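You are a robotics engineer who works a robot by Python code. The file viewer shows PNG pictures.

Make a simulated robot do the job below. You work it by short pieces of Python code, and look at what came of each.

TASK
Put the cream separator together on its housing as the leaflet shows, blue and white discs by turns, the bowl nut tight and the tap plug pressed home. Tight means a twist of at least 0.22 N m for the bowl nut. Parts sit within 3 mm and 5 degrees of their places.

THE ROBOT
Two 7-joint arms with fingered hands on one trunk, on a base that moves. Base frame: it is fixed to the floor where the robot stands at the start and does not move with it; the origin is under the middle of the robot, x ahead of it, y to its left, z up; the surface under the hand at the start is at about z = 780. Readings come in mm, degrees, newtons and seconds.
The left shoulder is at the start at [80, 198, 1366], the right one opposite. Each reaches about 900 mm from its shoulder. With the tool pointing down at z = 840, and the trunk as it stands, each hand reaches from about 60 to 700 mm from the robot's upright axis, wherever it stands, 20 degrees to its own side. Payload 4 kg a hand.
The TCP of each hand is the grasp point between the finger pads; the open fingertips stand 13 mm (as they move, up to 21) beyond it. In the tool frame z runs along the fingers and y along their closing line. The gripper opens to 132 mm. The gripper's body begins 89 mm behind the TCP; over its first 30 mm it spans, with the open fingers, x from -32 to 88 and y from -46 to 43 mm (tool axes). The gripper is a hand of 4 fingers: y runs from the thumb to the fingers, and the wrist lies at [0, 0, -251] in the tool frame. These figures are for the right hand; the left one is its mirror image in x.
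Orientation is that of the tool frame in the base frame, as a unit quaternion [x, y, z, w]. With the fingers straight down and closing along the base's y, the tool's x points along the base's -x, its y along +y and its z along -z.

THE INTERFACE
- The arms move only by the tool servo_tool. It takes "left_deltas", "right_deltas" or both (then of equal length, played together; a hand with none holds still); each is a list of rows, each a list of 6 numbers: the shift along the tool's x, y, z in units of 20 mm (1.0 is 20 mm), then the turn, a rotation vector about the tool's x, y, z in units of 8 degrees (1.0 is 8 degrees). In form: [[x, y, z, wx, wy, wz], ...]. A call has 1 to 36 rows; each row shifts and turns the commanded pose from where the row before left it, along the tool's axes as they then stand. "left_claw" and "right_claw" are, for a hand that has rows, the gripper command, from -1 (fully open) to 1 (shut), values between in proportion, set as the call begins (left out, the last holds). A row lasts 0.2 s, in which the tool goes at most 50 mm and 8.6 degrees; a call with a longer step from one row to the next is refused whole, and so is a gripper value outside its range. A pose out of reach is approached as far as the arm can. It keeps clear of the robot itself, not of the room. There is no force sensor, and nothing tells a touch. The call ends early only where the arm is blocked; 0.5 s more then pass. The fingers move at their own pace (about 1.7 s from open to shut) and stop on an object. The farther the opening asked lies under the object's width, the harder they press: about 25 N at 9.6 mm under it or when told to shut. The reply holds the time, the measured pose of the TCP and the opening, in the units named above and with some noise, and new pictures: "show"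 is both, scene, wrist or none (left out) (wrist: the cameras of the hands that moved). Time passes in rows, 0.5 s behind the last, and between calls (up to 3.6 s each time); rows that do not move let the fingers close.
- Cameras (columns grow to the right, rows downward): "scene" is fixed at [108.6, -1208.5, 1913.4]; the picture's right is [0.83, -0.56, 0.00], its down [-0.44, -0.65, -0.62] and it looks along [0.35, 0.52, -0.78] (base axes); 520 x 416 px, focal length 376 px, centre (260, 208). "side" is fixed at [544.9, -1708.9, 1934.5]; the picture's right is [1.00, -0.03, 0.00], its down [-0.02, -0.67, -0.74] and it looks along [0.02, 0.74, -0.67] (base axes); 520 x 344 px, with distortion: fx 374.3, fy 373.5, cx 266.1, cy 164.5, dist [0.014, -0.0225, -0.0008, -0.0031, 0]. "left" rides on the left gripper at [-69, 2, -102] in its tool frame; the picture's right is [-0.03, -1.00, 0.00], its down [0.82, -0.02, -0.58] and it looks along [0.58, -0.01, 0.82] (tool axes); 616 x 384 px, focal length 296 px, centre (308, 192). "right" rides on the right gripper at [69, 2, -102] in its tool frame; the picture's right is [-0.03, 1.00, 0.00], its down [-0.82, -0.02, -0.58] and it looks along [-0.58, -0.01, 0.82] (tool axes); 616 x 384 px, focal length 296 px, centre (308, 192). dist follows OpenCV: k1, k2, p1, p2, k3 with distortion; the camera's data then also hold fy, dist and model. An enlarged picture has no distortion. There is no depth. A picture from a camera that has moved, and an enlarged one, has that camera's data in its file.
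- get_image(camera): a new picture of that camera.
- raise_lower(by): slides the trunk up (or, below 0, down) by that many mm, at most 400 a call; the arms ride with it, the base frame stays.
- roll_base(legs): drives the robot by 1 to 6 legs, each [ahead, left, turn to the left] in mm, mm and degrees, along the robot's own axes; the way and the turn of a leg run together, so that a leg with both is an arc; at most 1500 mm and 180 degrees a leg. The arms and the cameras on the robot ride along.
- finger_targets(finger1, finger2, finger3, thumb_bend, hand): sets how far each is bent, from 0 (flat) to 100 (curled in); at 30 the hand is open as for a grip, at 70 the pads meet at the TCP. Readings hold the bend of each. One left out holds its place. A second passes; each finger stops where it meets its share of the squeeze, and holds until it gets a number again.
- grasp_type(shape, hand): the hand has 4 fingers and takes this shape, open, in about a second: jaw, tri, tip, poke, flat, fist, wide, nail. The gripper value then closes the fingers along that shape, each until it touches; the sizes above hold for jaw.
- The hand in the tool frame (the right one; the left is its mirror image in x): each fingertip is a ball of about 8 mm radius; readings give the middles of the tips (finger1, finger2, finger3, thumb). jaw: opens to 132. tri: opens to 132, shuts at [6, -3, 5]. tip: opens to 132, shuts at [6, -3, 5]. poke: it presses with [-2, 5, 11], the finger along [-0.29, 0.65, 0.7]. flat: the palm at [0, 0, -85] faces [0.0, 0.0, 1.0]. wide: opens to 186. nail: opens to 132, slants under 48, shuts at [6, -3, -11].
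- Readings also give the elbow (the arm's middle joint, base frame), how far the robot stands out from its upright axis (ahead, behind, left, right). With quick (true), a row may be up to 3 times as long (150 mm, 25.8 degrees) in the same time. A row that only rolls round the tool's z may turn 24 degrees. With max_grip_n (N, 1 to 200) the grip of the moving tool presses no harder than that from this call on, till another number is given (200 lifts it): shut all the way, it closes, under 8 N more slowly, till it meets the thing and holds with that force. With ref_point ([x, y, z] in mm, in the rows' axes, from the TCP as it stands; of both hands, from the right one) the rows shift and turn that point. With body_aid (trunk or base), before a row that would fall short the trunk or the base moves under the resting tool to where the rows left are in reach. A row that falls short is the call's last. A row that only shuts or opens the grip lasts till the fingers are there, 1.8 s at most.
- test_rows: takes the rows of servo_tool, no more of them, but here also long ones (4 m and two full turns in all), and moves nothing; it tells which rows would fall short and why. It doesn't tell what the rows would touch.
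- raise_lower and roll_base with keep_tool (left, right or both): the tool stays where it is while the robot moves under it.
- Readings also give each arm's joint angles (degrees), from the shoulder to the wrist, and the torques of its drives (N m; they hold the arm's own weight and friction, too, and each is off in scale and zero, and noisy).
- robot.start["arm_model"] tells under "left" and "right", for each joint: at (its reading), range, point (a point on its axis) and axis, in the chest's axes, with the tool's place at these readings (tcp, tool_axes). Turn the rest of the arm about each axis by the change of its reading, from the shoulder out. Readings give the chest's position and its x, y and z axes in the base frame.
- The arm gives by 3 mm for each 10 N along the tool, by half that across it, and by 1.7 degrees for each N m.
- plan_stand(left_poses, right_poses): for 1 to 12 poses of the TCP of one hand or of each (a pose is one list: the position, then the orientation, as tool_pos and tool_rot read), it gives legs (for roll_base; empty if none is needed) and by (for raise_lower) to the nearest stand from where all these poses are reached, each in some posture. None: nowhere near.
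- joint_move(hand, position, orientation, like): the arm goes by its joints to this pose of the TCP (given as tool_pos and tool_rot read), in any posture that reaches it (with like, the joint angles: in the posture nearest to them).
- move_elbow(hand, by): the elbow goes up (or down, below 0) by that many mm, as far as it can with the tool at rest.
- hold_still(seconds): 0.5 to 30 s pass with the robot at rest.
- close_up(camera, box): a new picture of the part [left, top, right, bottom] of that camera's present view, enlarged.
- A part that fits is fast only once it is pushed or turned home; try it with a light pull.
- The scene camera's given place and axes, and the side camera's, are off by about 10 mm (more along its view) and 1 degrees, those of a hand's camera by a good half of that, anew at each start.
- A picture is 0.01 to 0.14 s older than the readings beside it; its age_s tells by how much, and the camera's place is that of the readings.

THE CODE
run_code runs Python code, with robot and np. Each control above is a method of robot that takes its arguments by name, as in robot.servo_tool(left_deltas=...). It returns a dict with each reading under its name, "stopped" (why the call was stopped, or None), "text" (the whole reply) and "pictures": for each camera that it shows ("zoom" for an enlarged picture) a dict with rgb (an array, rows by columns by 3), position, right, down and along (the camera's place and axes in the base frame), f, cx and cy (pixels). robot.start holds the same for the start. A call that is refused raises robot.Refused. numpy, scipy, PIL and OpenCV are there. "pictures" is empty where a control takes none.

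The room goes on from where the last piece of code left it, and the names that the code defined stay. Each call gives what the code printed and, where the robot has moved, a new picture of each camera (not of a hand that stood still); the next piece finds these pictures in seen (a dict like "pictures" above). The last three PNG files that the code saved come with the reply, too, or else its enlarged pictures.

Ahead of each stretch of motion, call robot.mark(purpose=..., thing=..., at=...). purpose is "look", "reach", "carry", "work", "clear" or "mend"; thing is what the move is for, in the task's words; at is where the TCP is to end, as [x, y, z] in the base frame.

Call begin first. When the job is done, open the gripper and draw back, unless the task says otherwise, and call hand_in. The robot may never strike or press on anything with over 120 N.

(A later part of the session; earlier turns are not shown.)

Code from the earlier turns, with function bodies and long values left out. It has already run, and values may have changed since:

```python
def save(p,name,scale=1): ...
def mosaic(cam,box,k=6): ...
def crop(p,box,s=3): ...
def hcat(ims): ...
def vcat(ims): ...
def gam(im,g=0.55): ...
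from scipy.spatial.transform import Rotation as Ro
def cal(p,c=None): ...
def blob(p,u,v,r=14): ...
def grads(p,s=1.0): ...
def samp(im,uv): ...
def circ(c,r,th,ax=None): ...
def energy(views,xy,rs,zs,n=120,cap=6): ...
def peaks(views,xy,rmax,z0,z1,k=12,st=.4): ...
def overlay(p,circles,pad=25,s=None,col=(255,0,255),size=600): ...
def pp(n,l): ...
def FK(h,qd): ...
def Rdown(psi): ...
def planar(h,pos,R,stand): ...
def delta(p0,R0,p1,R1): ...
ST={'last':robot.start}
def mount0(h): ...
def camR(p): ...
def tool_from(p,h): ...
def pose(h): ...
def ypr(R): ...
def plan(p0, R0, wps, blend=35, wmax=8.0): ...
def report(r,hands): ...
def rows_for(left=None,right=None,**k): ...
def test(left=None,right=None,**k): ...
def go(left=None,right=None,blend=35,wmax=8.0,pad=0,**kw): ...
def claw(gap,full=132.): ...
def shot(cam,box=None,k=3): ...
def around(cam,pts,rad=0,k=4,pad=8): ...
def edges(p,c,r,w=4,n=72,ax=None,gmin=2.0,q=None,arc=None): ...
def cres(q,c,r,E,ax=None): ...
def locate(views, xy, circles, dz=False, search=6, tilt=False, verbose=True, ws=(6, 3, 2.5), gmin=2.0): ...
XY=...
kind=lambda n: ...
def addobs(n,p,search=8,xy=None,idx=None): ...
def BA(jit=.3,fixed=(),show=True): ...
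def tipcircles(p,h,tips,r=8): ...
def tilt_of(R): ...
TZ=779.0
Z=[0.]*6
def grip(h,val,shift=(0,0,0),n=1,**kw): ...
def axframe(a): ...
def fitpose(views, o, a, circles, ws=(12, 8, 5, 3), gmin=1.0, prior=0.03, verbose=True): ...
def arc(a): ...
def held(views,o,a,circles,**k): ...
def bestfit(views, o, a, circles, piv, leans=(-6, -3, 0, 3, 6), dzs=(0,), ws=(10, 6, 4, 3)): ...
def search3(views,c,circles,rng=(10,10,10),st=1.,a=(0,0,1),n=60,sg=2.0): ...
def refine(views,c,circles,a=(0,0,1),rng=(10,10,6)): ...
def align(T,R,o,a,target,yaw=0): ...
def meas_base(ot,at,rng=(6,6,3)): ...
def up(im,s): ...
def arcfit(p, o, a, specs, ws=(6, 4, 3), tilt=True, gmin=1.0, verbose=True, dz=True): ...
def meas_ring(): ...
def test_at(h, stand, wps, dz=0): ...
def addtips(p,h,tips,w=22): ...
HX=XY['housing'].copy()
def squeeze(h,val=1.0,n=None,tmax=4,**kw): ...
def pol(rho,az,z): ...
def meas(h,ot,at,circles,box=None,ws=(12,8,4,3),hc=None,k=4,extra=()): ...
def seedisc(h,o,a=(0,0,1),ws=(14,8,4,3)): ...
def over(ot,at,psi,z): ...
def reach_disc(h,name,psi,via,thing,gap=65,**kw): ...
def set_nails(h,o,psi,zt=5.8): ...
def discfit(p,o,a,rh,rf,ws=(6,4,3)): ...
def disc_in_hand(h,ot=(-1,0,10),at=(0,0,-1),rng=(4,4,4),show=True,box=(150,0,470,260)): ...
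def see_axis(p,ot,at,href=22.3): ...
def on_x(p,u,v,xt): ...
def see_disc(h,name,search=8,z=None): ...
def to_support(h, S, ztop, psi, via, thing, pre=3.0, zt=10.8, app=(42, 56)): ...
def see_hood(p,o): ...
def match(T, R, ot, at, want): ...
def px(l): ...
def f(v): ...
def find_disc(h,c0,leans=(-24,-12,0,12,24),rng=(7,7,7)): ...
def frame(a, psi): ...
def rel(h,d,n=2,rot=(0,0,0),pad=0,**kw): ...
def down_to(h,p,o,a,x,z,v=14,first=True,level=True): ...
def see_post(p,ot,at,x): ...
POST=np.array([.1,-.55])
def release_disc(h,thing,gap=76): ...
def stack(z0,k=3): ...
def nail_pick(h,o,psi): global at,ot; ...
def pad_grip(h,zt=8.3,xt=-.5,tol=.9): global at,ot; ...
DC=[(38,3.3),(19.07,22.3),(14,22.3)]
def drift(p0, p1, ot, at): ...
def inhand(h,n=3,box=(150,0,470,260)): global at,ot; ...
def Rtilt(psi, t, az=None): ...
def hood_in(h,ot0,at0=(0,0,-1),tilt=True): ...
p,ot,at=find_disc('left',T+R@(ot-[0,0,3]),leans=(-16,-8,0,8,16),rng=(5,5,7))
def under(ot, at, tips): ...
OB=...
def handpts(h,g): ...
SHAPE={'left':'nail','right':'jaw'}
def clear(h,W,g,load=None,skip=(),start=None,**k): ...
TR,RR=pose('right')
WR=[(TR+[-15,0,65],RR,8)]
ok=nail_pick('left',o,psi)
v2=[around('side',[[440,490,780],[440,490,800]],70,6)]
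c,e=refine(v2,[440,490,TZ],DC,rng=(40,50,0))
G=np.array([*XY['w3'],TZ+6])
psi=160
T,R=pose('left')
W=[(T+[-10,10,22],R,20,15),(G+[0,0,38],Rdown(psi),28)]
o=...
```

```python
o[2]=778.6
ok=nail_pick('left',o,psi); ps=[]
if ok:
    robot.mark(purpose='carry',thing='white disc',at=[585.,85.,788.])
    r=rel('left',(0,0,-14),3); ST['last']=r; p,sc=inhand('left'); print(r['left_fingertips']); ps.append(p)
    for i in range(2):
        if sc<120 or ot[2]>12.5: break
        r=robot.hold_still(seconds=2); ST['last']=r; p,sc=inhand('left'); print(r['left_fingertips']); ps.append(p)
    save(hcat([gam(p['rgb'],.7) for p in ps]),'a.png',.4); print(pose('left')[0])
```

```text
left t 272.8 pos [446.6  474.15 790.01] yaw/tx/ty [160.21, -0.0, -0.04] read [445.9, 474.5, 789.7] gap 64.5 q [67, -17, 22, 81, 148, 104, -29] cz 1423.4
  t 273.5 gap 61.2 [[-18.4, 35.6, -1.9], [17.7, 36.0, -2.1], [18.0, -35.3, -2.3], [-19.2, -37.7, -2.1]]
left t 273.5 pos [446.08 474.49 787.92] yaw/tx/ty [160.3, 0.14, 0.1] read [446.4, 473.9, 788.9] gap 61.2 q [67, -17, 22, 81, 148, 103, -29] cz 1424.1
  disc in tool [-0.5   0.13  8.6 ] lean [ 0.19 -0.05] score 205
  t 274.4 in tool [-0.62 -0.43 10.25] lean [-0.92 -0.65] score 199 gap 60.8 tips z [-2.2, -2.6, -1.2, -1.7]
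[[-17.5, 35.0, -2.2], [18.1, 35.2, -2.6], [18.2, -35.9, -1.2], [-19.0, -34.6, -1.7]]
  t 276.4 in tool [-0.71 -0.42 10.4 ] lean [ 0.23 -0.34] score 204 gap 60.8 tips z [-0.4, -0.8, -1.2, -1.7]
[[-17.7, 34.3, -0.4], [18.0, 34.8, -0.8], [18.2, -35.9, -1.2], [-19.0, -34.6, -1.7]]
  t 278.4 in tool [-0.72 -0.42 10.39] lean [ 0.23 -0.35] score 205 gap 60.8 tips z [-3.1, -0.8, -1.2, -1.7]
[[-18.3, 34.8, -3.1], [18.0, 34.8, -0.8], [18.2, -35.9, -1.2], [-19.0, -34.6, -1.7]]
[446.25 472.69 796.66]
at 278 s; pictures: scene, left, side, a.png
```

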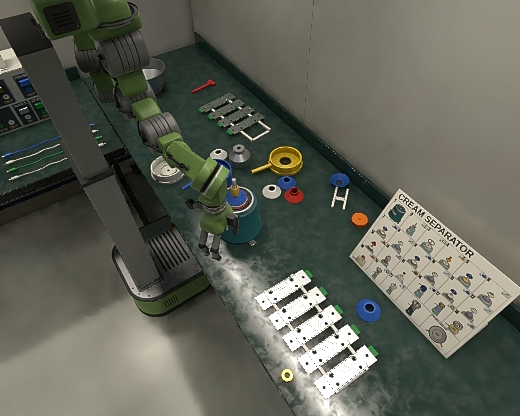

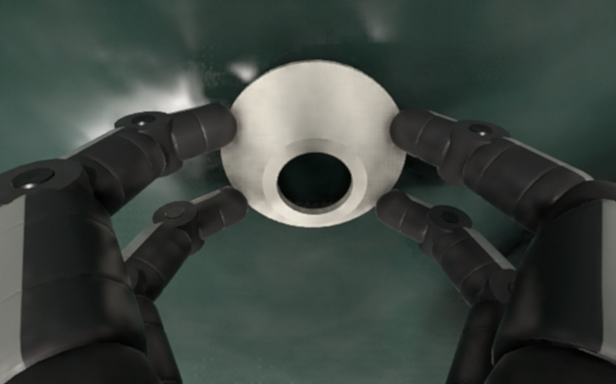

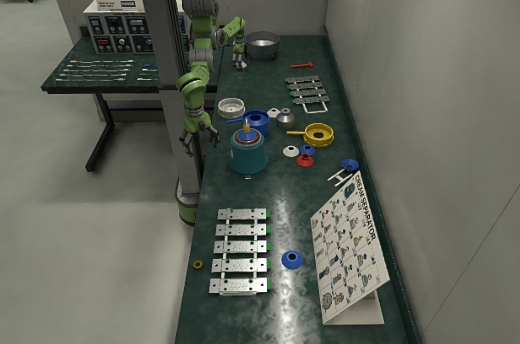

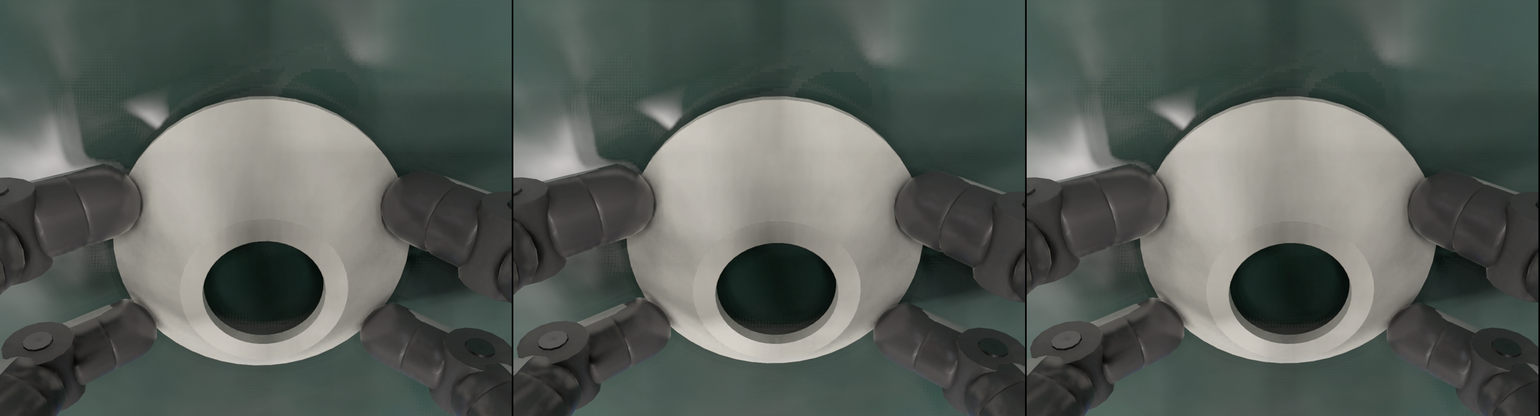

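```python
T,R=pose('left'); o=T+R@ot; print(o)
robot.mark(purpose='mend',thing='white disc',at=[float(o[0]),float(o[1]),783.])
r=rel('left',(0,0,o[2]-779.3),2)
r=robot.servo_tool(left_deltas=[Z,[0,0,-.45,0,0,0]],left_claw=claw(64)); print(r['t'],r['left_finger_gap'],r['left_fingertips'])
r=squeeze('left',claw(57.3))
p,ot,at,sc=disc_in_hand('left',(0,0,19)); T,R=p['tool']
d=np.array([ot[0],ot[1],ot[2]-3.8]); print(d)
r=rel('left',d,3); ST['last']=r; print(r['t'],r['left_finger_gap'],r['left_fingertips'])
p0,ot,at,sc=disc_in_hand('left',(0,0,6.4))
r=squeeze('left',claw(50),max_grip_n=6)
p1,ot,at,sc=disc_in_hand('left',(0,0,6.4))
robot.mark(purpose='carry',thing='white disc',at=[585.,85.,788.])
r=rel('left',(0,0,-14),3); ST['last']=r; p2,sc=inhand('left'); print(r['left_fingertips'])
save(hcat([gam(p['rgb'],.7) for p in (p0,p1,p2)]),'a.png',.5)
```

```text
[445.73 473.29 786.27]
280.0 63.8 [[-17.2, 38.5, -0.3], [17.5, 38.3, 0.3], [17.8, -37.3, -0.7], [-19.0, -37.7, -0.1]]
  t 281.1 gap 57.5 [[-17.7, 34.8, -3.8], [18.1, 35.2, -4.4], [17.0, -35.7, -3.6], [-19.2, -35.4, -3.4]]
left t 281.1 pos [445.94 475.12 800.06] yaw/tx/ty [160.18, 0.14, -0.26] read [446.3, 472.9, 799.2] gap 57.5 q [67, -18, 24, 82, 146, 106, -31] cz 1422.5
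  disc in tool [-0.5   0.46 20.37] lean [0.2  0.17] score 207
[-0.5   0.46 16.57]
282.2 56.9 [[-18.1, 36.5, -4.7], [18.1, 37.4, -5.3], [17.7, -37.0, -5.4], [-19.1, -36.4, -5.1]]
  disc in tool [0.46 0.45 5.81] lean [0.17 0.06] score 201
  t 282.9 gap 56.9 [[-17.6, 35.9, -4.8], [18.1, 37.4, -5.3], [17.4, -35.8, -4.4], [-19.1, -36.4, -5.1]]
left t 282.9 pos [445.09 473.88 784.8 ] yaw/tx/ty [160.18, 0.11, -0.17] read [444.8, 473.6, 785.0] gap 56.9 q [67, -17, 22, 80, 148, 103, -29] cz 1423.0
  disc in tool [0.26 0.18 5.51] lean [0.21 0.07] score 203
  t 283.9 in tool [ 0.24 -0.06  6.04] lean [-0.02 -0.08] score 204 gap 57.1 tips z [-4.3, -5.3, -3.6, -5.1]
[[-18.6, 35.8, -4.3], [18.5, 36.0, -5.3], [17.8, -35.9, -3.6], [-19.1, -36.4, -5.1]]
at 284 s; pictures: scene, left, side, a.png
```

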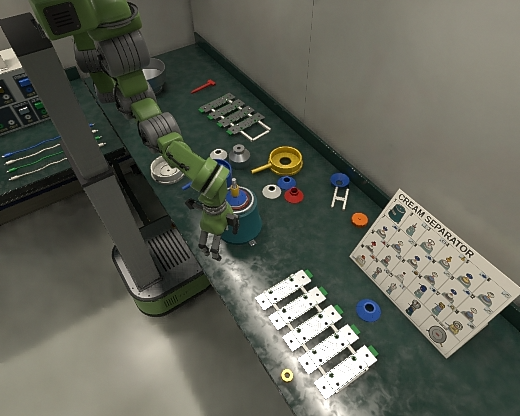

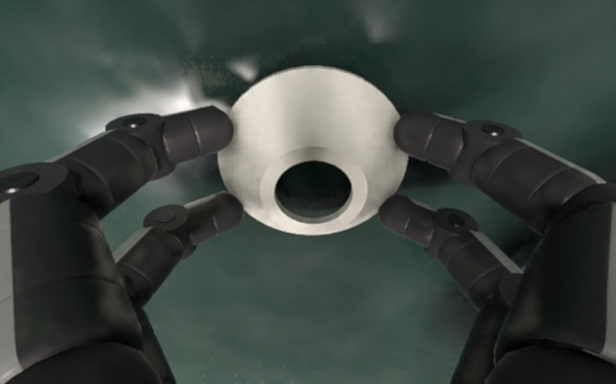

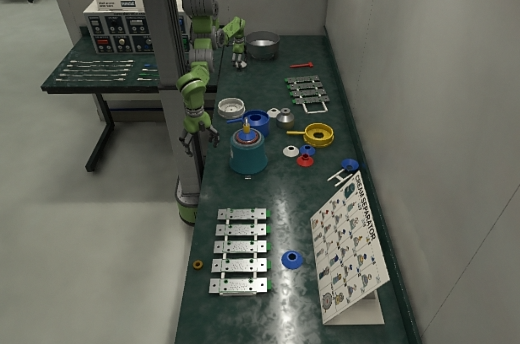

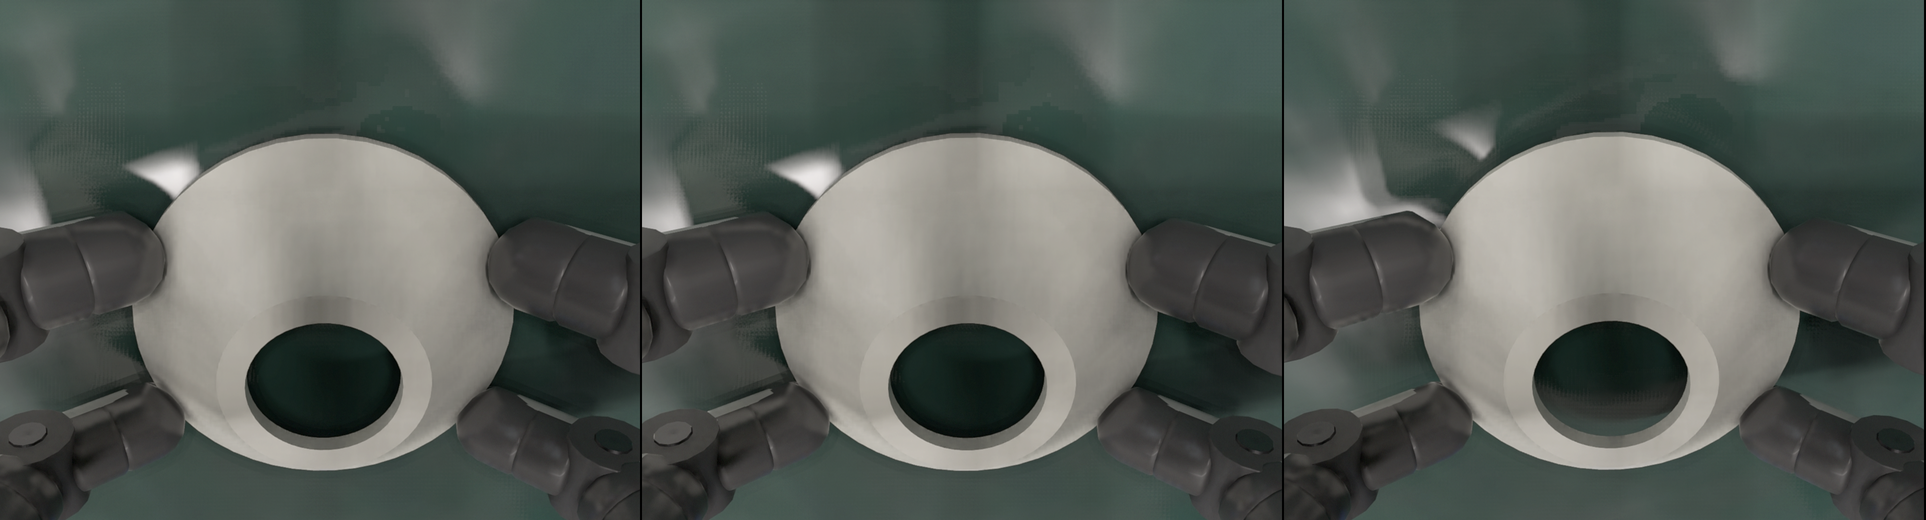

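```python
T,R=pose('left'); z=T[2]
W=[((545,385,z),Rdown(140),45,70),((645,230,z),Rdown(120),45,70),((590,75,z),Rdown(105),45)]
clear('left',W,57)
r=go(left=W,wmax=8); p,sc=inhand('left'); print(r['left_fingertips'])
save(gam(p['rgb'],.7),'a.png',.4)
```

```text
clearance {'tank': (26, 0)}
left t 286.9 pos [589.71  72.76 799.02] yaw/tx/ty [105.04, 0.04, 0.43] read [589.0, 72.6, 797.5] gap 57.1 q [-26, -20, 22, 86, 146, 106, 7] cz 1422.5
  t 286.9 in tool [ 0.35 -0.23  6.27] lean [ 0.03 -0.11] score 213 gap 57.1 tips z [-4.3, -5.3, -3.6, -5.1]
[[-18.6, 35.8, -4.3], [18.5, 36.0, -5.3], [17.8, -35.9, -3.6], [-19.1, -36.4, -5.1]]
at 287 s; pictures: scene, left, side, a.png
```

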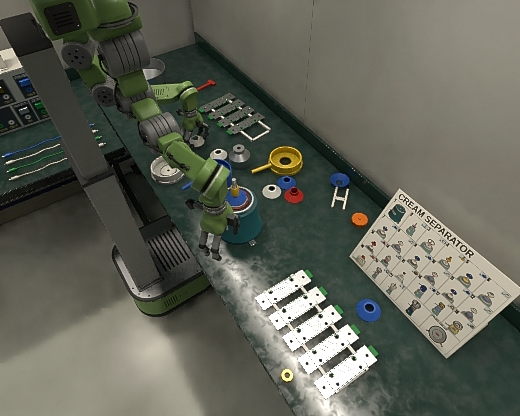

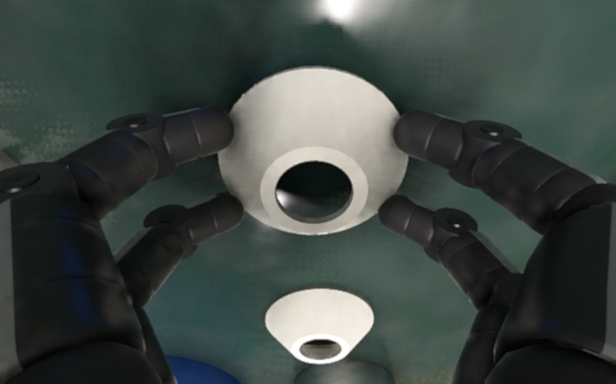

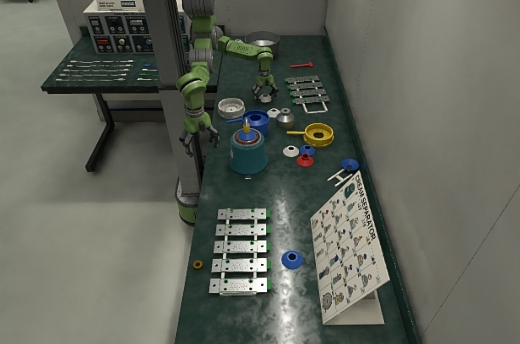

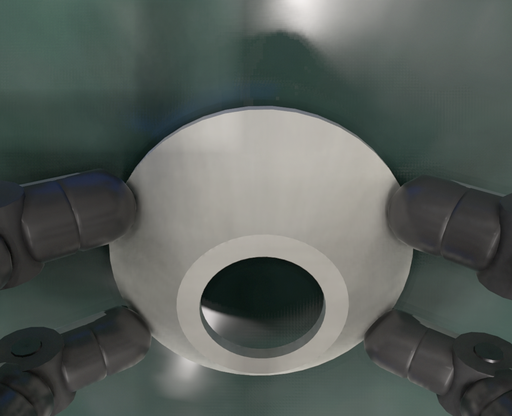

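```python
T,R=pose('left'); o=T+R@ot; XY['w3']=o[:2]; print(o)
def let_go(h,drop,thing,rise=10,gap=63):
    r=rel(h,(0,0,drop),max(2,int(drop/7+.99))); T,R=pose(h)
    robot.mark(purpose='clear',thing=thing,at=[float(T[0]),float(T[1]),float(T[2]+rise)])
    r=robot.servo_tool(**{h+'_deltas':[Z,[0,0,-rise/20,0,0,0]],h+'_claw':claw(gap)}); ST['last']=r; return r
r=let_go('left',o[2]-779.3,'white disc',rise=14)
T,R=pose('left'); G=np.array([*XY['w4'],TZ+4]); psi=178
W=[(T+[8,10,40],R,25,20),((690,330,930),Rdown(120),45,90),((600,640,1020),Rdown(155),45,90),((*XY['w4'],1040),Rdown(psi),40)]
clear('left',W,57)
if test(left=W+[((*XY['w4'],1000),Rdown(psi),10),((412,690,1008),Rdown(psi),30)]):
    robot.mark(purpose='reach',thing='white disc',at=[float(v) for v in G])
    r=go(left=W,left_claw=claw(57.3)); print(r['left_fingertips'],r['left_elbow'],r['right_elbow'])
    save(gam(shot('left',None,1)['rgb'],.7),'a.png')
```

```text
[590.03  72.53 792.74]
clearance {}
31 rows: every row is in reach
left t 294.3 pos [ 425.13  816.13 1034.87] yaw/tx/ty [177.88, -0.11, -0.23] read [422.9, 814.4, 1033.4] gap 57.1 q [81, 65, 2, 25, 144, 112, -30] cz 1422.2
[[-18.4, 37.3, -4.5], [17.9, 36.4, -4.2], [17.9, -35.6, -3.6], [-19.7, -36.3, -4.7]] [378.6, 515.3, 1315.6] [332.0, -341.6, 1237.9]
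at 294 s; pictures: scene, left, side, a.png
```

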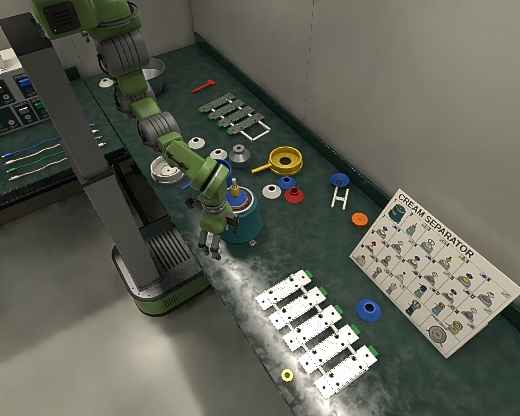

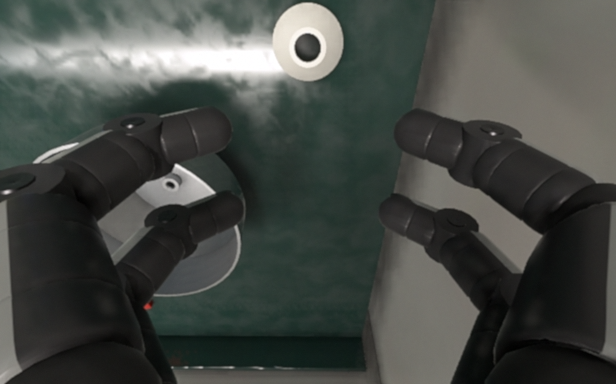

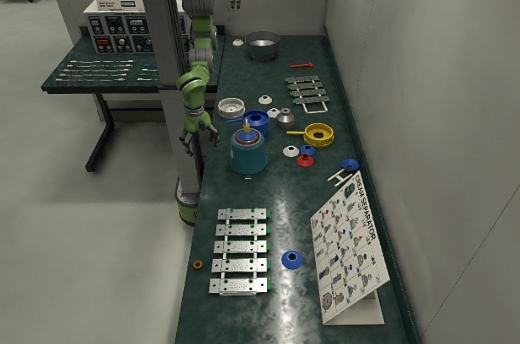

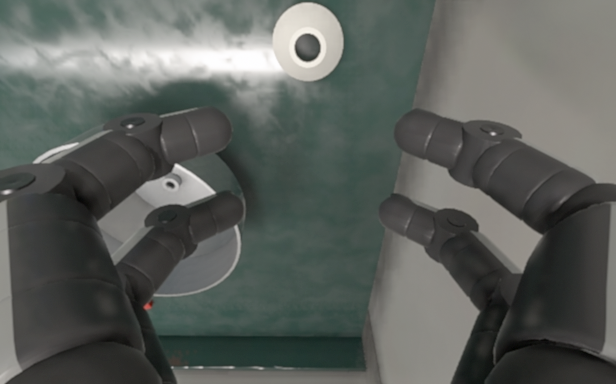

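```python
TANKV=[around(c,[[592,630,779],[592,630,940]],125,6) for c in ('side','scene')]
PLUGV=[around(c,[[761,438,790],[895,458,790]],45,6) for c in ('side','scene')]
r=robot.raise_lower(by=-215); report(r,['left','right'])
o=see_disc('left','w4')
save(hcat([gam(up(v['rgb'],1.5),.7) for v in TANKV]),'a.png'); save(hcat([gam(up(v['rgb'],1.5),.7) for v in PLUGV]),'b.png')
```

```text
left t 297.5 pos [425.17 815.55 820.66] yaw/tx/ty [177.82, -0.2, -0.24] read [423.9, 815.4, 820.0] gap 57.1 q [81, 65, 0, 26, 144, 112, -30] cz 1210.5
right t 297.5 pos [ 330.98 -641.38  836.66] yaw/tx/ty [-59.3, -0.13, -0.13] read [333.2, -641.7, 837.0] gap 80.3 q [90, -9, 80, 38, 126, 140, 6] cz 1210.5
disc [423.   812.57 779.63] lean [0.03 0.02] in tool [-1.92  2.88 41.05] n 313 0.49
at 298 s; pictures: scene, right, left, side, d.png, a.png, b.png
```

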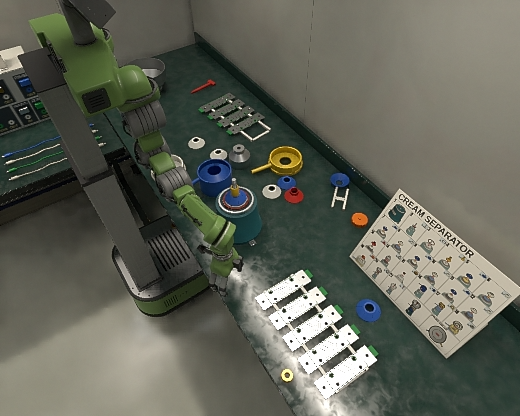

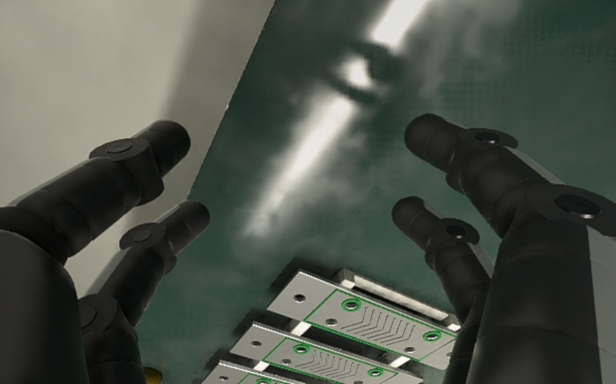

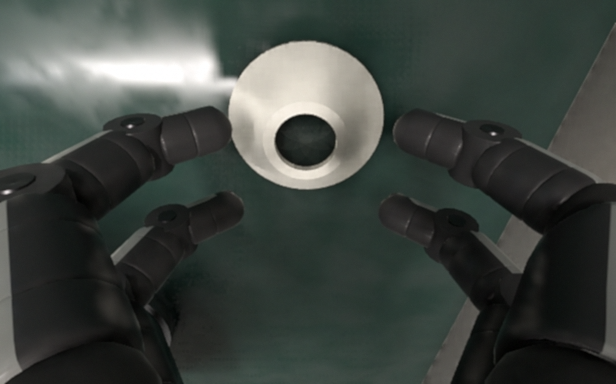

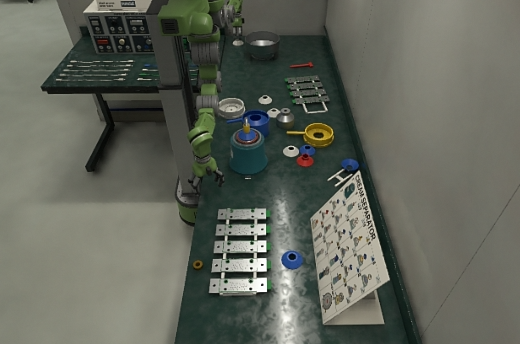

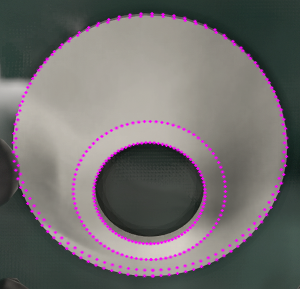

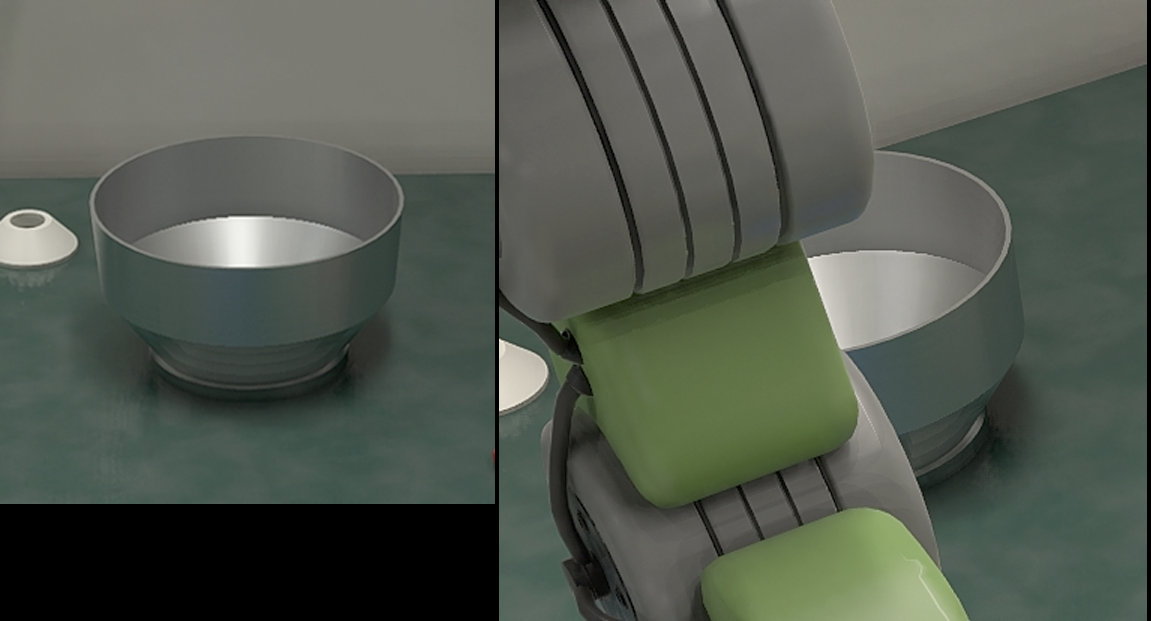

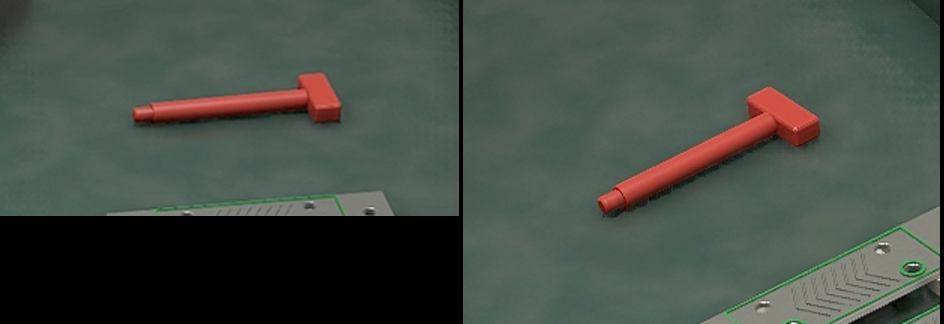

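```python
BIAS={'left':np.array([0,0,0.]),'right':np.array([0,0,0.])}
def pick2(h,o,psi,thing,dest):
    global ot,at
    G=o+[0,0,3.3]
    r=go(**{h:[(G+[0,0,15],Rdown(psi),13,0),(G,Rdown(psi),5)]})
    p0,ot,at,sc=disc_in_hand(h,(0,0,6)); print('  ',r[h+'_fingertips'])
    if not (sc>120 and ot[2]<7.3 and np.hypot(*ot[:2])<1.8): save(gam(p0['rgb'],.7),'a.png',.5); return False
    r=robot.servo_tool(**{h+'_deltas':[Z],h+'_claw':claw(50)},max_grip_n=6); ST['last']=r
    robot.mark(purpose='carry',thing=thing,at=[float(v) for v in dest])
    r=rel(h,(0,0,-14),3); ST['last']=r; p,sc=inhand(h,2); print('  ',r[h+'_fingertips'])
    save(gam(p['rgb'],.7),'a.png',.4)
    return sc>120 and ot[2]<7.4
ok=pick2('left',o,178,'white disc',(560,230,785)); print(ok)
if ok:
    T,R=pose('left'); W=[((405,680,T[2]+3),Rdown(178),25)]; clear('left',W,57)
    r=go(left=W); p,sc=inhand('left',2); print(r['left_elbow'])
```

```text
left t 299.1 pos [421.83 813.05 784.5 ] yaw/tx/ty [177.9, 0.0, 0.1] read [422.1, 812.3, 785.4] gap 57.1 q [81, 68, -6, 24, 148, 103, -26] cz 1207.1
  disc in tool [-0.1   0.35  5.53] lean [ 0.14 -0.15] score 231
   [[-18.4, 37.3, -4.5], [17.2, 36.3, -5.0], [18.2, -37.4, -4.4], [-19.7, -36.4, -5.1]]
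  t 301.4 in tool [-0.29  0.05  5.45] lean [ 0.19 -0.1 ] score 232 gap 56.8 tips z [-4.5, -5.1, -3.9, -5.1]
   [[-18.4, 37.3, -4.5], [18.0, 35.6, -5.1], [18.3, -36.2, -3.9], [-19.7, -36.4, -5.1]]
True
clearance {'tank': (25, 5)}
left t 303.6 pos [405.88 679.84 798.37] yaw/tx/ty [178.48, 0.14, -0.13] read [405.8, 679.6, 798.7] gap 56.8 q [81, 14, 35, 63, 121, 146, -51] cz 1215.1
  t 303.6 in tool [-0.31  0.01  5.61] lean [ 0.26 -0.07] score 198 gap 56.8 tips z [-4.5, -5.1, -3.9, -5.1]
[360.6, 384.4, 968.4]
at 304 s; pictures: scene, left, side, a.png
```

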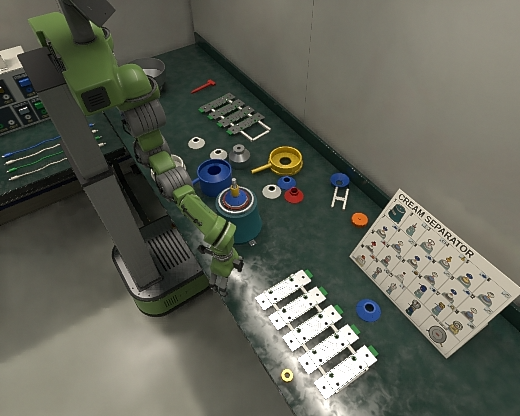

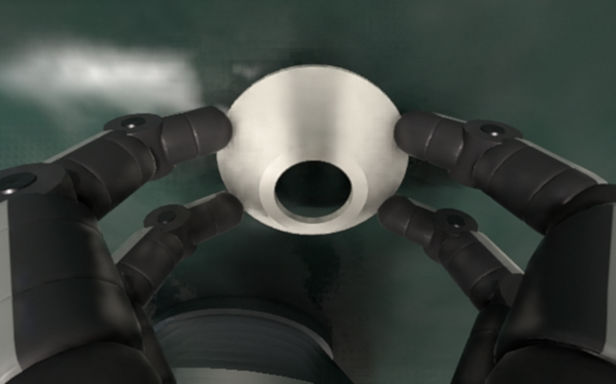

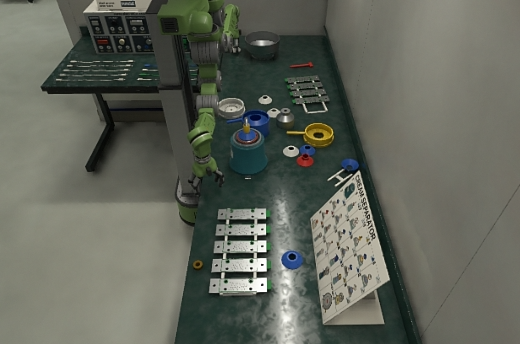

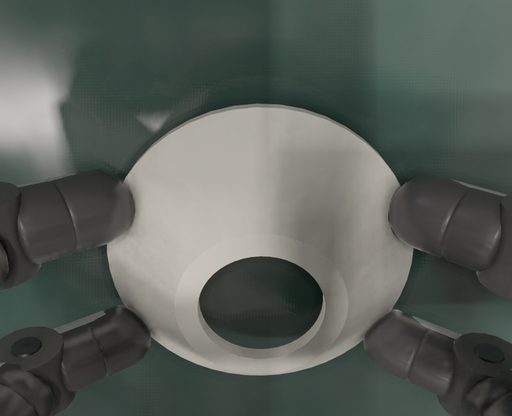

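```python
Tp=np.r_[HX+POST,1046]
test_at('left',(250,-440),[((560,180,1010),Rdown(150)),((690,0,1020),Rdown(125)),((660,-300,1044),Rdown(100)),(Tp,Rdown(90)),(Tp-[0,0,100],Rdown(90))],dz=207)
robot.mark(purpose='carry',thing='white disc',at=[float(v) for v in Tp])
r=robot.roll_base(legs=[[-4.5,-436,-.4]]); ST['last']=r; print(r['stopped'],r['robot x, y, heading'],r['t'])
p,sc=inhand('left',2)
if sc>120 and ot[2]<7:
    r=robot.raise_lower(by=207); report(r,['left','right']); p,sc=inhand('left',2)
save(gam(p['rgb'],.7),'a.png',.4)
```

```text
(250, -440) every row is in reach
None [244.9, -442.1, -0.3] 307.0
  t 307.0 in tool [-0.31  0.    5.61] lean [ 0.27 -0.07] score 200 gap 56.8 tips z [-5.3, -5.1, -3.9, -5.1]
left t 310.0 pos [ 408.72  236.4  1004.91] yaw/tx/ty [177.77, 0.17, -0.18] read [407.1, 236.1, 1004.4] gap 57.2 q [81, 14, 36, 62, 121, 146, -52] cz 1420.2
right t 310.0 pos [  319.96 -1082.45  1042.93] yaw/tx/ty [-59.79, 0.04, -0.01] read [319.6, -1081.4, 1043.0] gap 80.3 q [90, -9, 80, 38, 127, 139, 6] cz 1420.2
  t 310.0 in tool [0.04 0.03 6.25] lean [ 0.17 -0.59] score 232 gap 57.2 tips z [-5.3, -4.1, -3.9, -4.8]
at 310 s; pictures: scene, right, left, side, a.png
```

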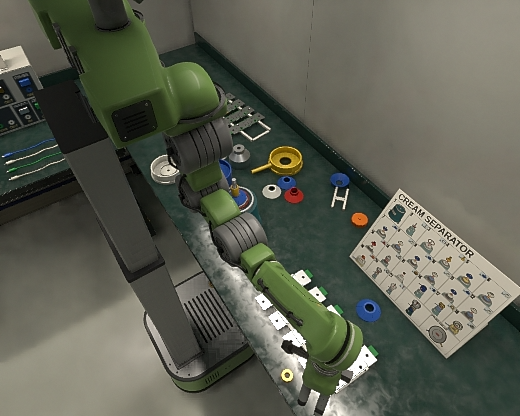

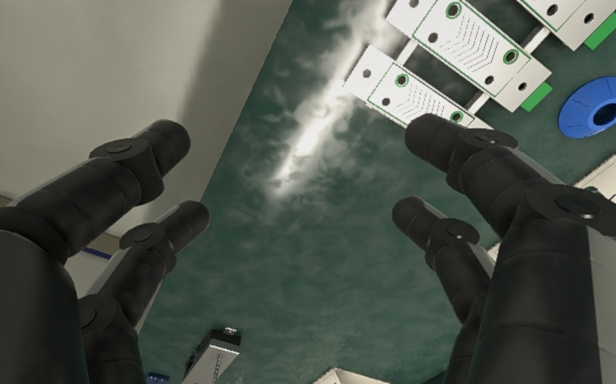

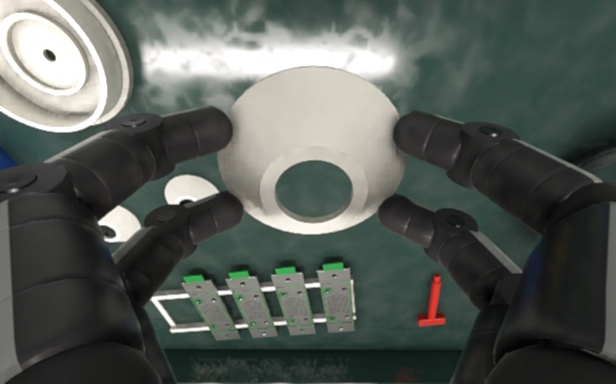

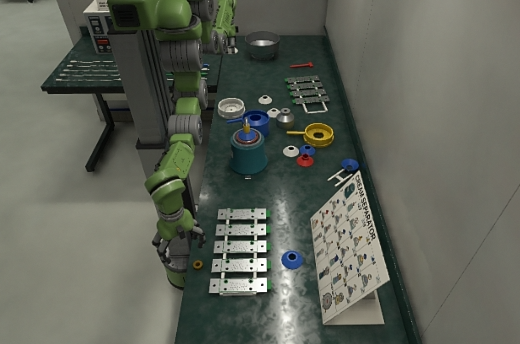

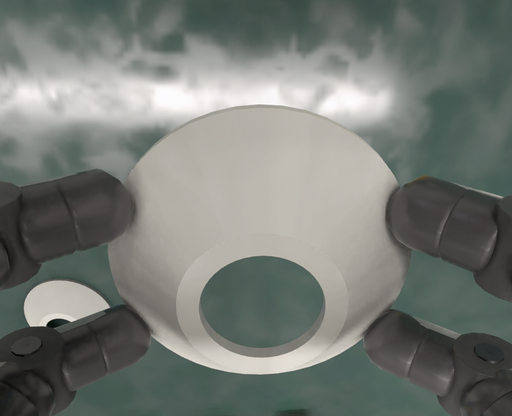

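```python
SH=np.array([324.,-244.])
def to_post(h,via,psi,zb=1040,v=18,wmax=5):
    Tp,Rp=over(ot,at,psi,zb)
    if np.degrees(Ro.from_matrix(Rp@Rdown(psi).T).magnitude())<1.2: Rp=Rdown(psi); Tp=np.r_[HX+POST,zb]-Rp@ot
    W=via+[(Tp,Rp,v)]
    clear(h,W,57,load=[[0,0,0,8]]+[[30*np.cos(t),30*np.sin(t),0,8] for t in np.arange(0,6.28,.7)],wmax=wmax)
    if not test(**{h:W},wmax=wmax): return None
    r=go(**{h:W},wmax=wmax); return look_post(h)
def look_post(h):
    p,sc=inhand(h,2,box=(130,0,490,384))
    if sc<110: save(gam(p['rgb'],.7),'a.png',.5); return None
    o,a,x=see_axis(p,ot,at); save(overlay(p,ST['geo'],30,size=400),'a.png'); return p,o,a,x
res=to_post('left',[((560,150,1010),Rdown(150),26,80),((660,-70,1020),Rdown(125),28,80),((620,-330,1046),Rdown(98),26,50)],90)
```

```text
clearance {'post': (8, 33)}
36 rows: every row is in reach
left t 318.7 pos [ 495.67 -440.36 1048.15] yaw/tx/ty [89.93, 0.09, -0.04] read [495.8, -440.4, 1047.6] gap 57.2 q [-48, -53, 77, 92, 111, 159, -20] cz 1433.0
  t 318.7 in tool [ 0.07 -0.07  6.31] lean [ 0.9  -0.17] score 210 gap 57.2 tips z [-5.3, -4.1, -3.9, -4.4]
  fit [497.79, -440.5, 1.11, -0.0, 0.0] n 61 med px 0.22
  hole - post [-2.11  0.27] bottom z 1040.7 lean [ 0.08 -0.87]
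at 319 s; pictures: scene, left, side, a.png
```

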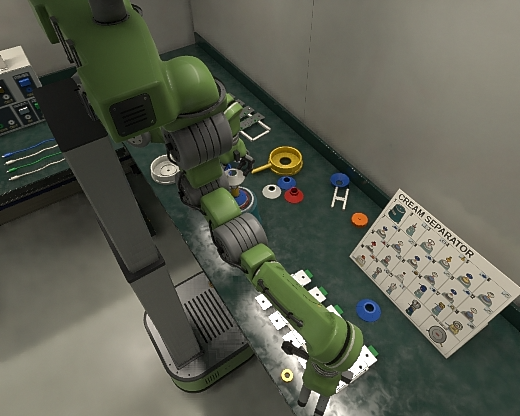

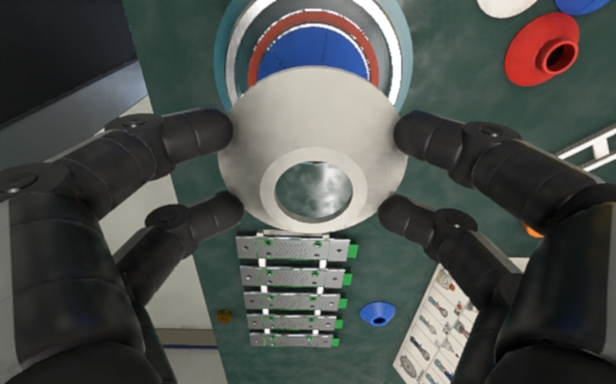

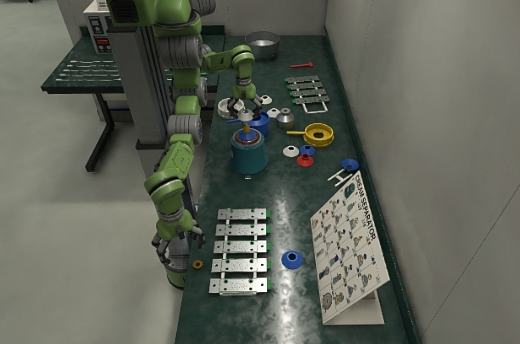

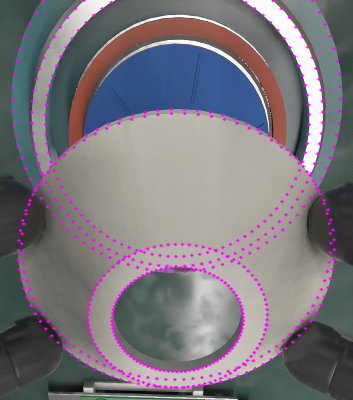

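```python
p,o,a,x=res
r=down_to('left',p,o,a,x,982,level=False); res=look_post('left'); p,o,a,x=res
c=see_post(p,ot,at,x); print('hole - post top',(o+a*22.3-c)[:2]); save(overlay(p,ST['geo'],30,size=450),'a.png')
```

```text
left t 320.2 pos [ 497.65 -441.44  989.56] yaw/tx/ty [89.89, 0.05, 0.03] read [497.0, -441.5, 988.8] gap 57.2 q [-48, -42, 58, 98, 120, 148, -11] cz 1433.1
  t 320.2 in tool [ 0.02 -0.07  6.26] lean [ 0.9  -0.17] score 202 gap 57.2 tips z [-5.3, -4.1, -3.9, -4.4]
  fit [497.8, -439.57, 0.28, -0.0, -0.0] n 55 med px 0.27
  hole - post [-0.14 -1.7 ] bottom z 983.0 lean [ 0.12 -0.94]
  post top - axis [-0.1  -0.95] 0.76
hole - post top [ 0.06 -1.3 ]
at 320 s; pictures: scene, left, side, a.png
```

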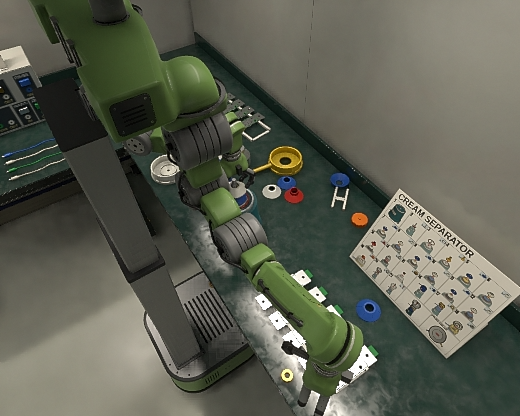

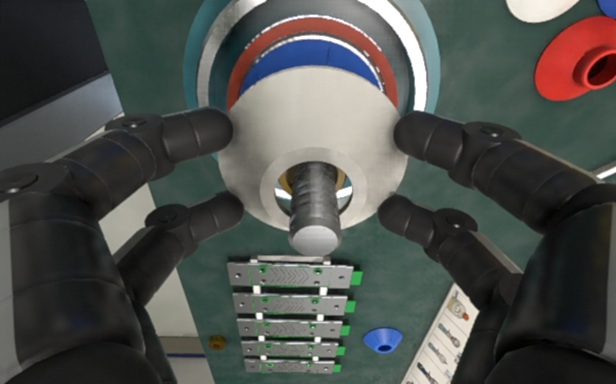

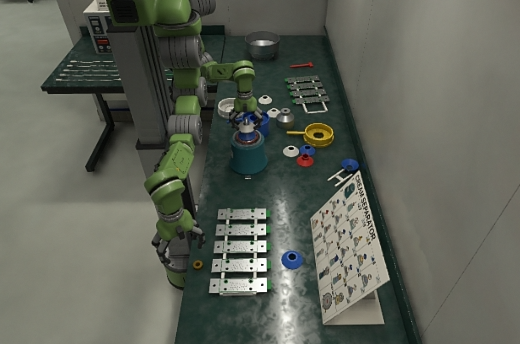

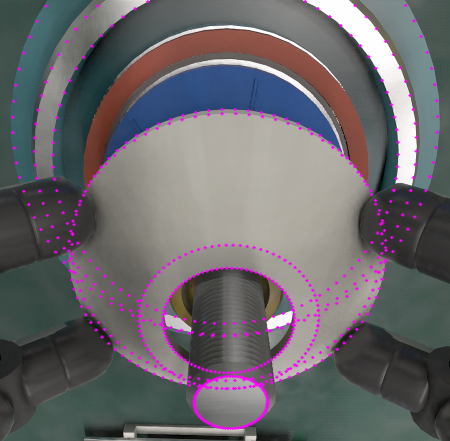

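```python
def slide(h,res,seat,k=.75):
    p,o,a,x=res; T,R=p['tool']; e=(o+a*22.3)[:2]-x[:2]-POST; d=np.r_[-k*e,0]; dz=o[2]-x[2]-(seat+1.5)
    W=[(T+d-[0,0,min(4,dz*.3)],R,5,2),(T+d-[0,0,dz],R,8)]
    r=go(**{h:W}); p,sc=inhand(h,2,box=(130,0,490,384)); o,a,x=see_axis(p,ot,at); save(overlay(p,ST['geo'],30,size=400),'a.png'); return o[2]-x[2]
zb=slide('left',res,943.7)
```

```text
left t 322.7 pos [ 498.2  -439.85  951.43] yaw/tx/ty [89.96, 0.03, -0.03] read [499.2, -440.0, 950.4] gap 57.1 q [-48, -38, 47, 99, 128, 138, -4] cz 1433.1
  t 322.7 in tool [ 0.02 -0.14  6.16] lean [ 0.45 -0.21] score 168 gap 57.1 tips z [-5.3, -4.1, -3.9, -4.4]
  fit [497.96, -440.31, -0.32, -0.0, -0.0] n 32 med px 0.28
  hole - post [0.35 0.83] bottom z 945.6 lean [ 0.18 -0.42]
at 323 s; pictures: scene, left, side, a.png
```

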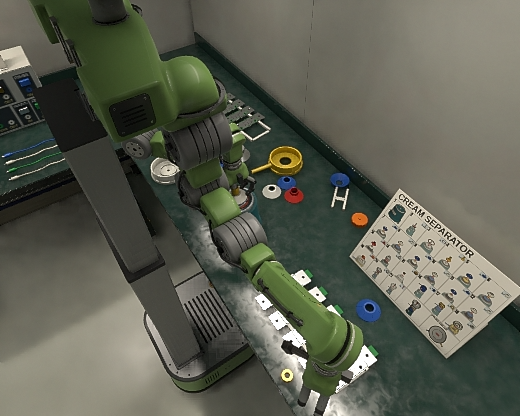

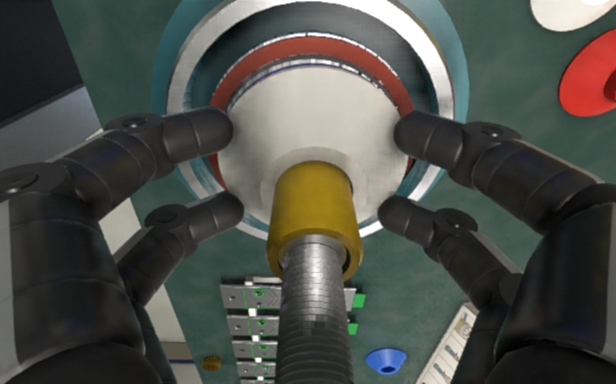

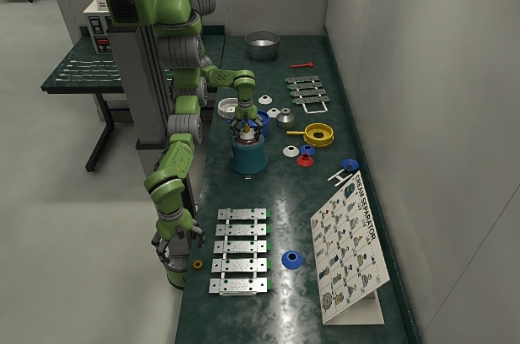

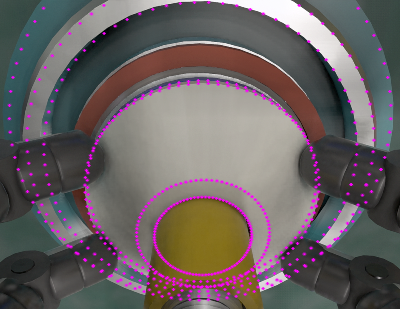

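```python
def release2(h,thing,gap=63):
    T,R=pose(h); robot.mark(purpose='clear',thing=thing,at=[float(T[0]),float(T[1]),float(T[2]+14)])
    r=robot.servo_tool(**{h+'_deltas':[Z,[0,0,-.35,0,0,0],[0,0,-.35,0,0,0]],h+'_claw':claw(gap)}); ST['last']=r
    p,ot2,at2,sc=disc_in_hand(h,(ot[0],ot[1],ot[2]+15),rng=(2,2,5),box=(130,0,490,384)); o,a,x=see_axis(p,ot2,at2)
    save(overlay(p,ST['geo'],30,size=400),'s.png'); return o[2]-x[2]
zb=release2('left','white disc')
if zb<946:
    OB['stack']=(*HX,30,958); OB['tube']=(*HX,20,968)
    r=robot.grasp_type(shape='nail',hand='right'); SHAPE['right']='nail'
    T,R=pose('left'); WL=[(T+[0,12,28],R,18,15),(T+[25,85,45],Rdown(95),30,40),((670,-270,930),Rdown(140),30)]
    G=np.array([*XY['b_far'],TZ+4]); WR=[((560,-1000,930),Rdown(-30),35,70),(G+[0,0,40],Rdown(-10),25)]
    clear('left',WL,63)
    if test(left=WL,right=WR+[(G,Rdown(-10),10)]):
        robot.mark(purpose='reach',thing='blue disc',at=[float(v) for v in G])
        r=go(left=WL,right=WR,left_claw=claw(57.3),right_claw=claw(57.3),max_grip_n=200); print(r['right_fingertips'],r['left_fingertips'])
        o=see_disc('right','b_far')
```

```text
disc in tool [ 0.24  0.68 19.25] lean [ 0.2 -0.1] score 182
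  fit [498.23, -440.6, 1.29, 0.0, 0.0] n 84 med px 0.49
  hole - post [0.23 0.8 ] bottom z 943.6 lean [ 0.05 -0.12]
clearance {'stack': (12, 0), 'post': (11, 2), 'tube': (12, 0)}
19 rows: every row is in reach
left t 329.4 pos [ 669.07 -268.52  929.98] yaw/tx/ty [140.0, -0.21, 0.17] read [669.1, -268.7, 930.5] gap 56.8 q [-4, -19, 41, 85, 128, 137, 2] cz 1427.0
right t 329.4 pos [ 654.9  -966.54  820.55] yaw/tx/ty [-9.92, 0.04, 0.01] read [655.5, -964.9, 822.2] gap 56.3 q [44, 10, 32, 37, 151, 96, 26] cz 1427.0
[[17.2, 36.4, -4.6], [-18.3, 36.1, -5.1], [-18.1, -36.2, -4.8], [19.5, -36.5, -4.8]] [[-18.3, 37.3, -5.0], [19.0, 37.2, -5.9], [17.4, -37.4, -4.1], [-18.2, -35.6, -4.2]]
disc [ 654.16 -967.28  778.69] lean [-0.14 -0.  ] in tool [ 0.63 -0.87 41.85] n 309 0.23
at 329 s; pictures: scene, right, left, side, s.png, d.png
```

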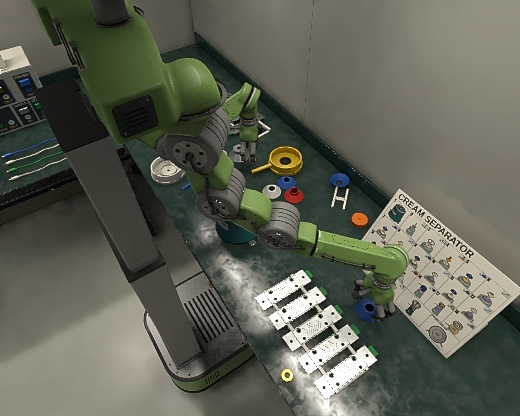

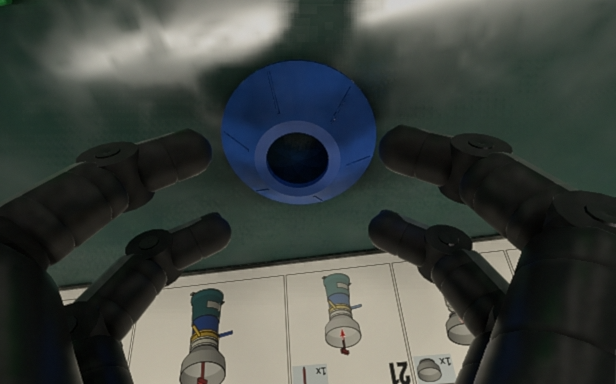

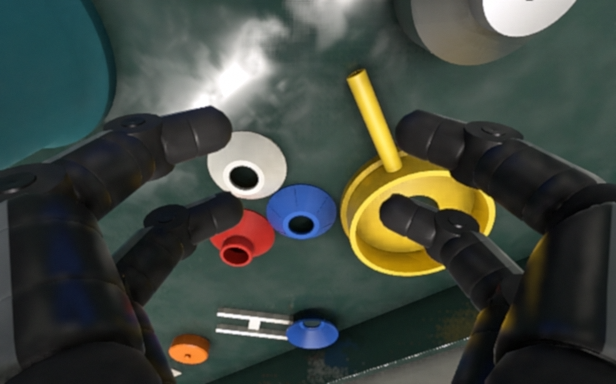

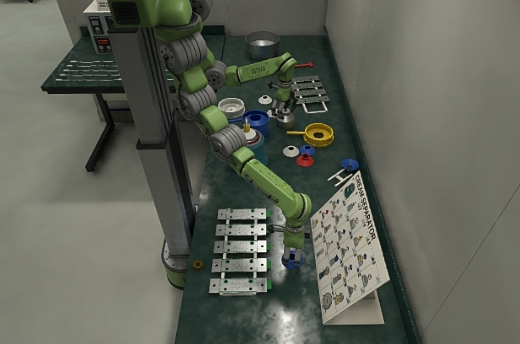

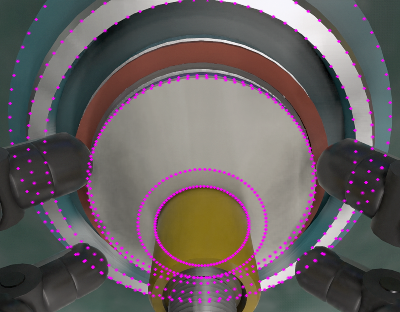

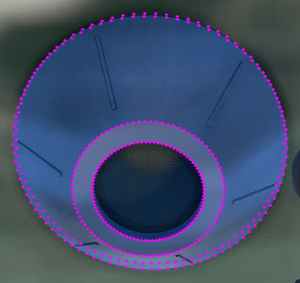

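```python
ok=pick2('right',o,-10,'blue disc',np.r_[HX,954]); print(ok,pose('right')[0])
```

```text
right t 330.8 pos [ 653.67 -965.27  782.93] yaw/tx/ty [-9.88, -0.04, 0.13] read [654.4, -965.9, 783.7] gap 56.3 q [44, 16, 24, 34, 154, 88, 30] cz 1421.1
  disc in tool [ 0.12 -0.25  4.51] lean [ 0.02 -0.  ] score 234
   [[18.7, 37.7, -5.2], [-17.6, 37.3, -5.6], [-17.1, -36.7, -4.4], [19.0, -37.4, -4.6]]
  t 332.5 in tool [ 0.22 -0.31  4.6 ] lean [-0.21  0.03] score 234 gap 56.8 tips z [-5.2, -3.6, -4.4, -5.2]
   [[18.7, 37.7, -5.2], [-17.6, 36.1, -3.6], [-17.1, -36.7, -4.4], [19.0, -35.5, -5.2]]
True [ 653.05 -966.63  797.05]
at 332 s; pictures: scene, right, side, a.png
```

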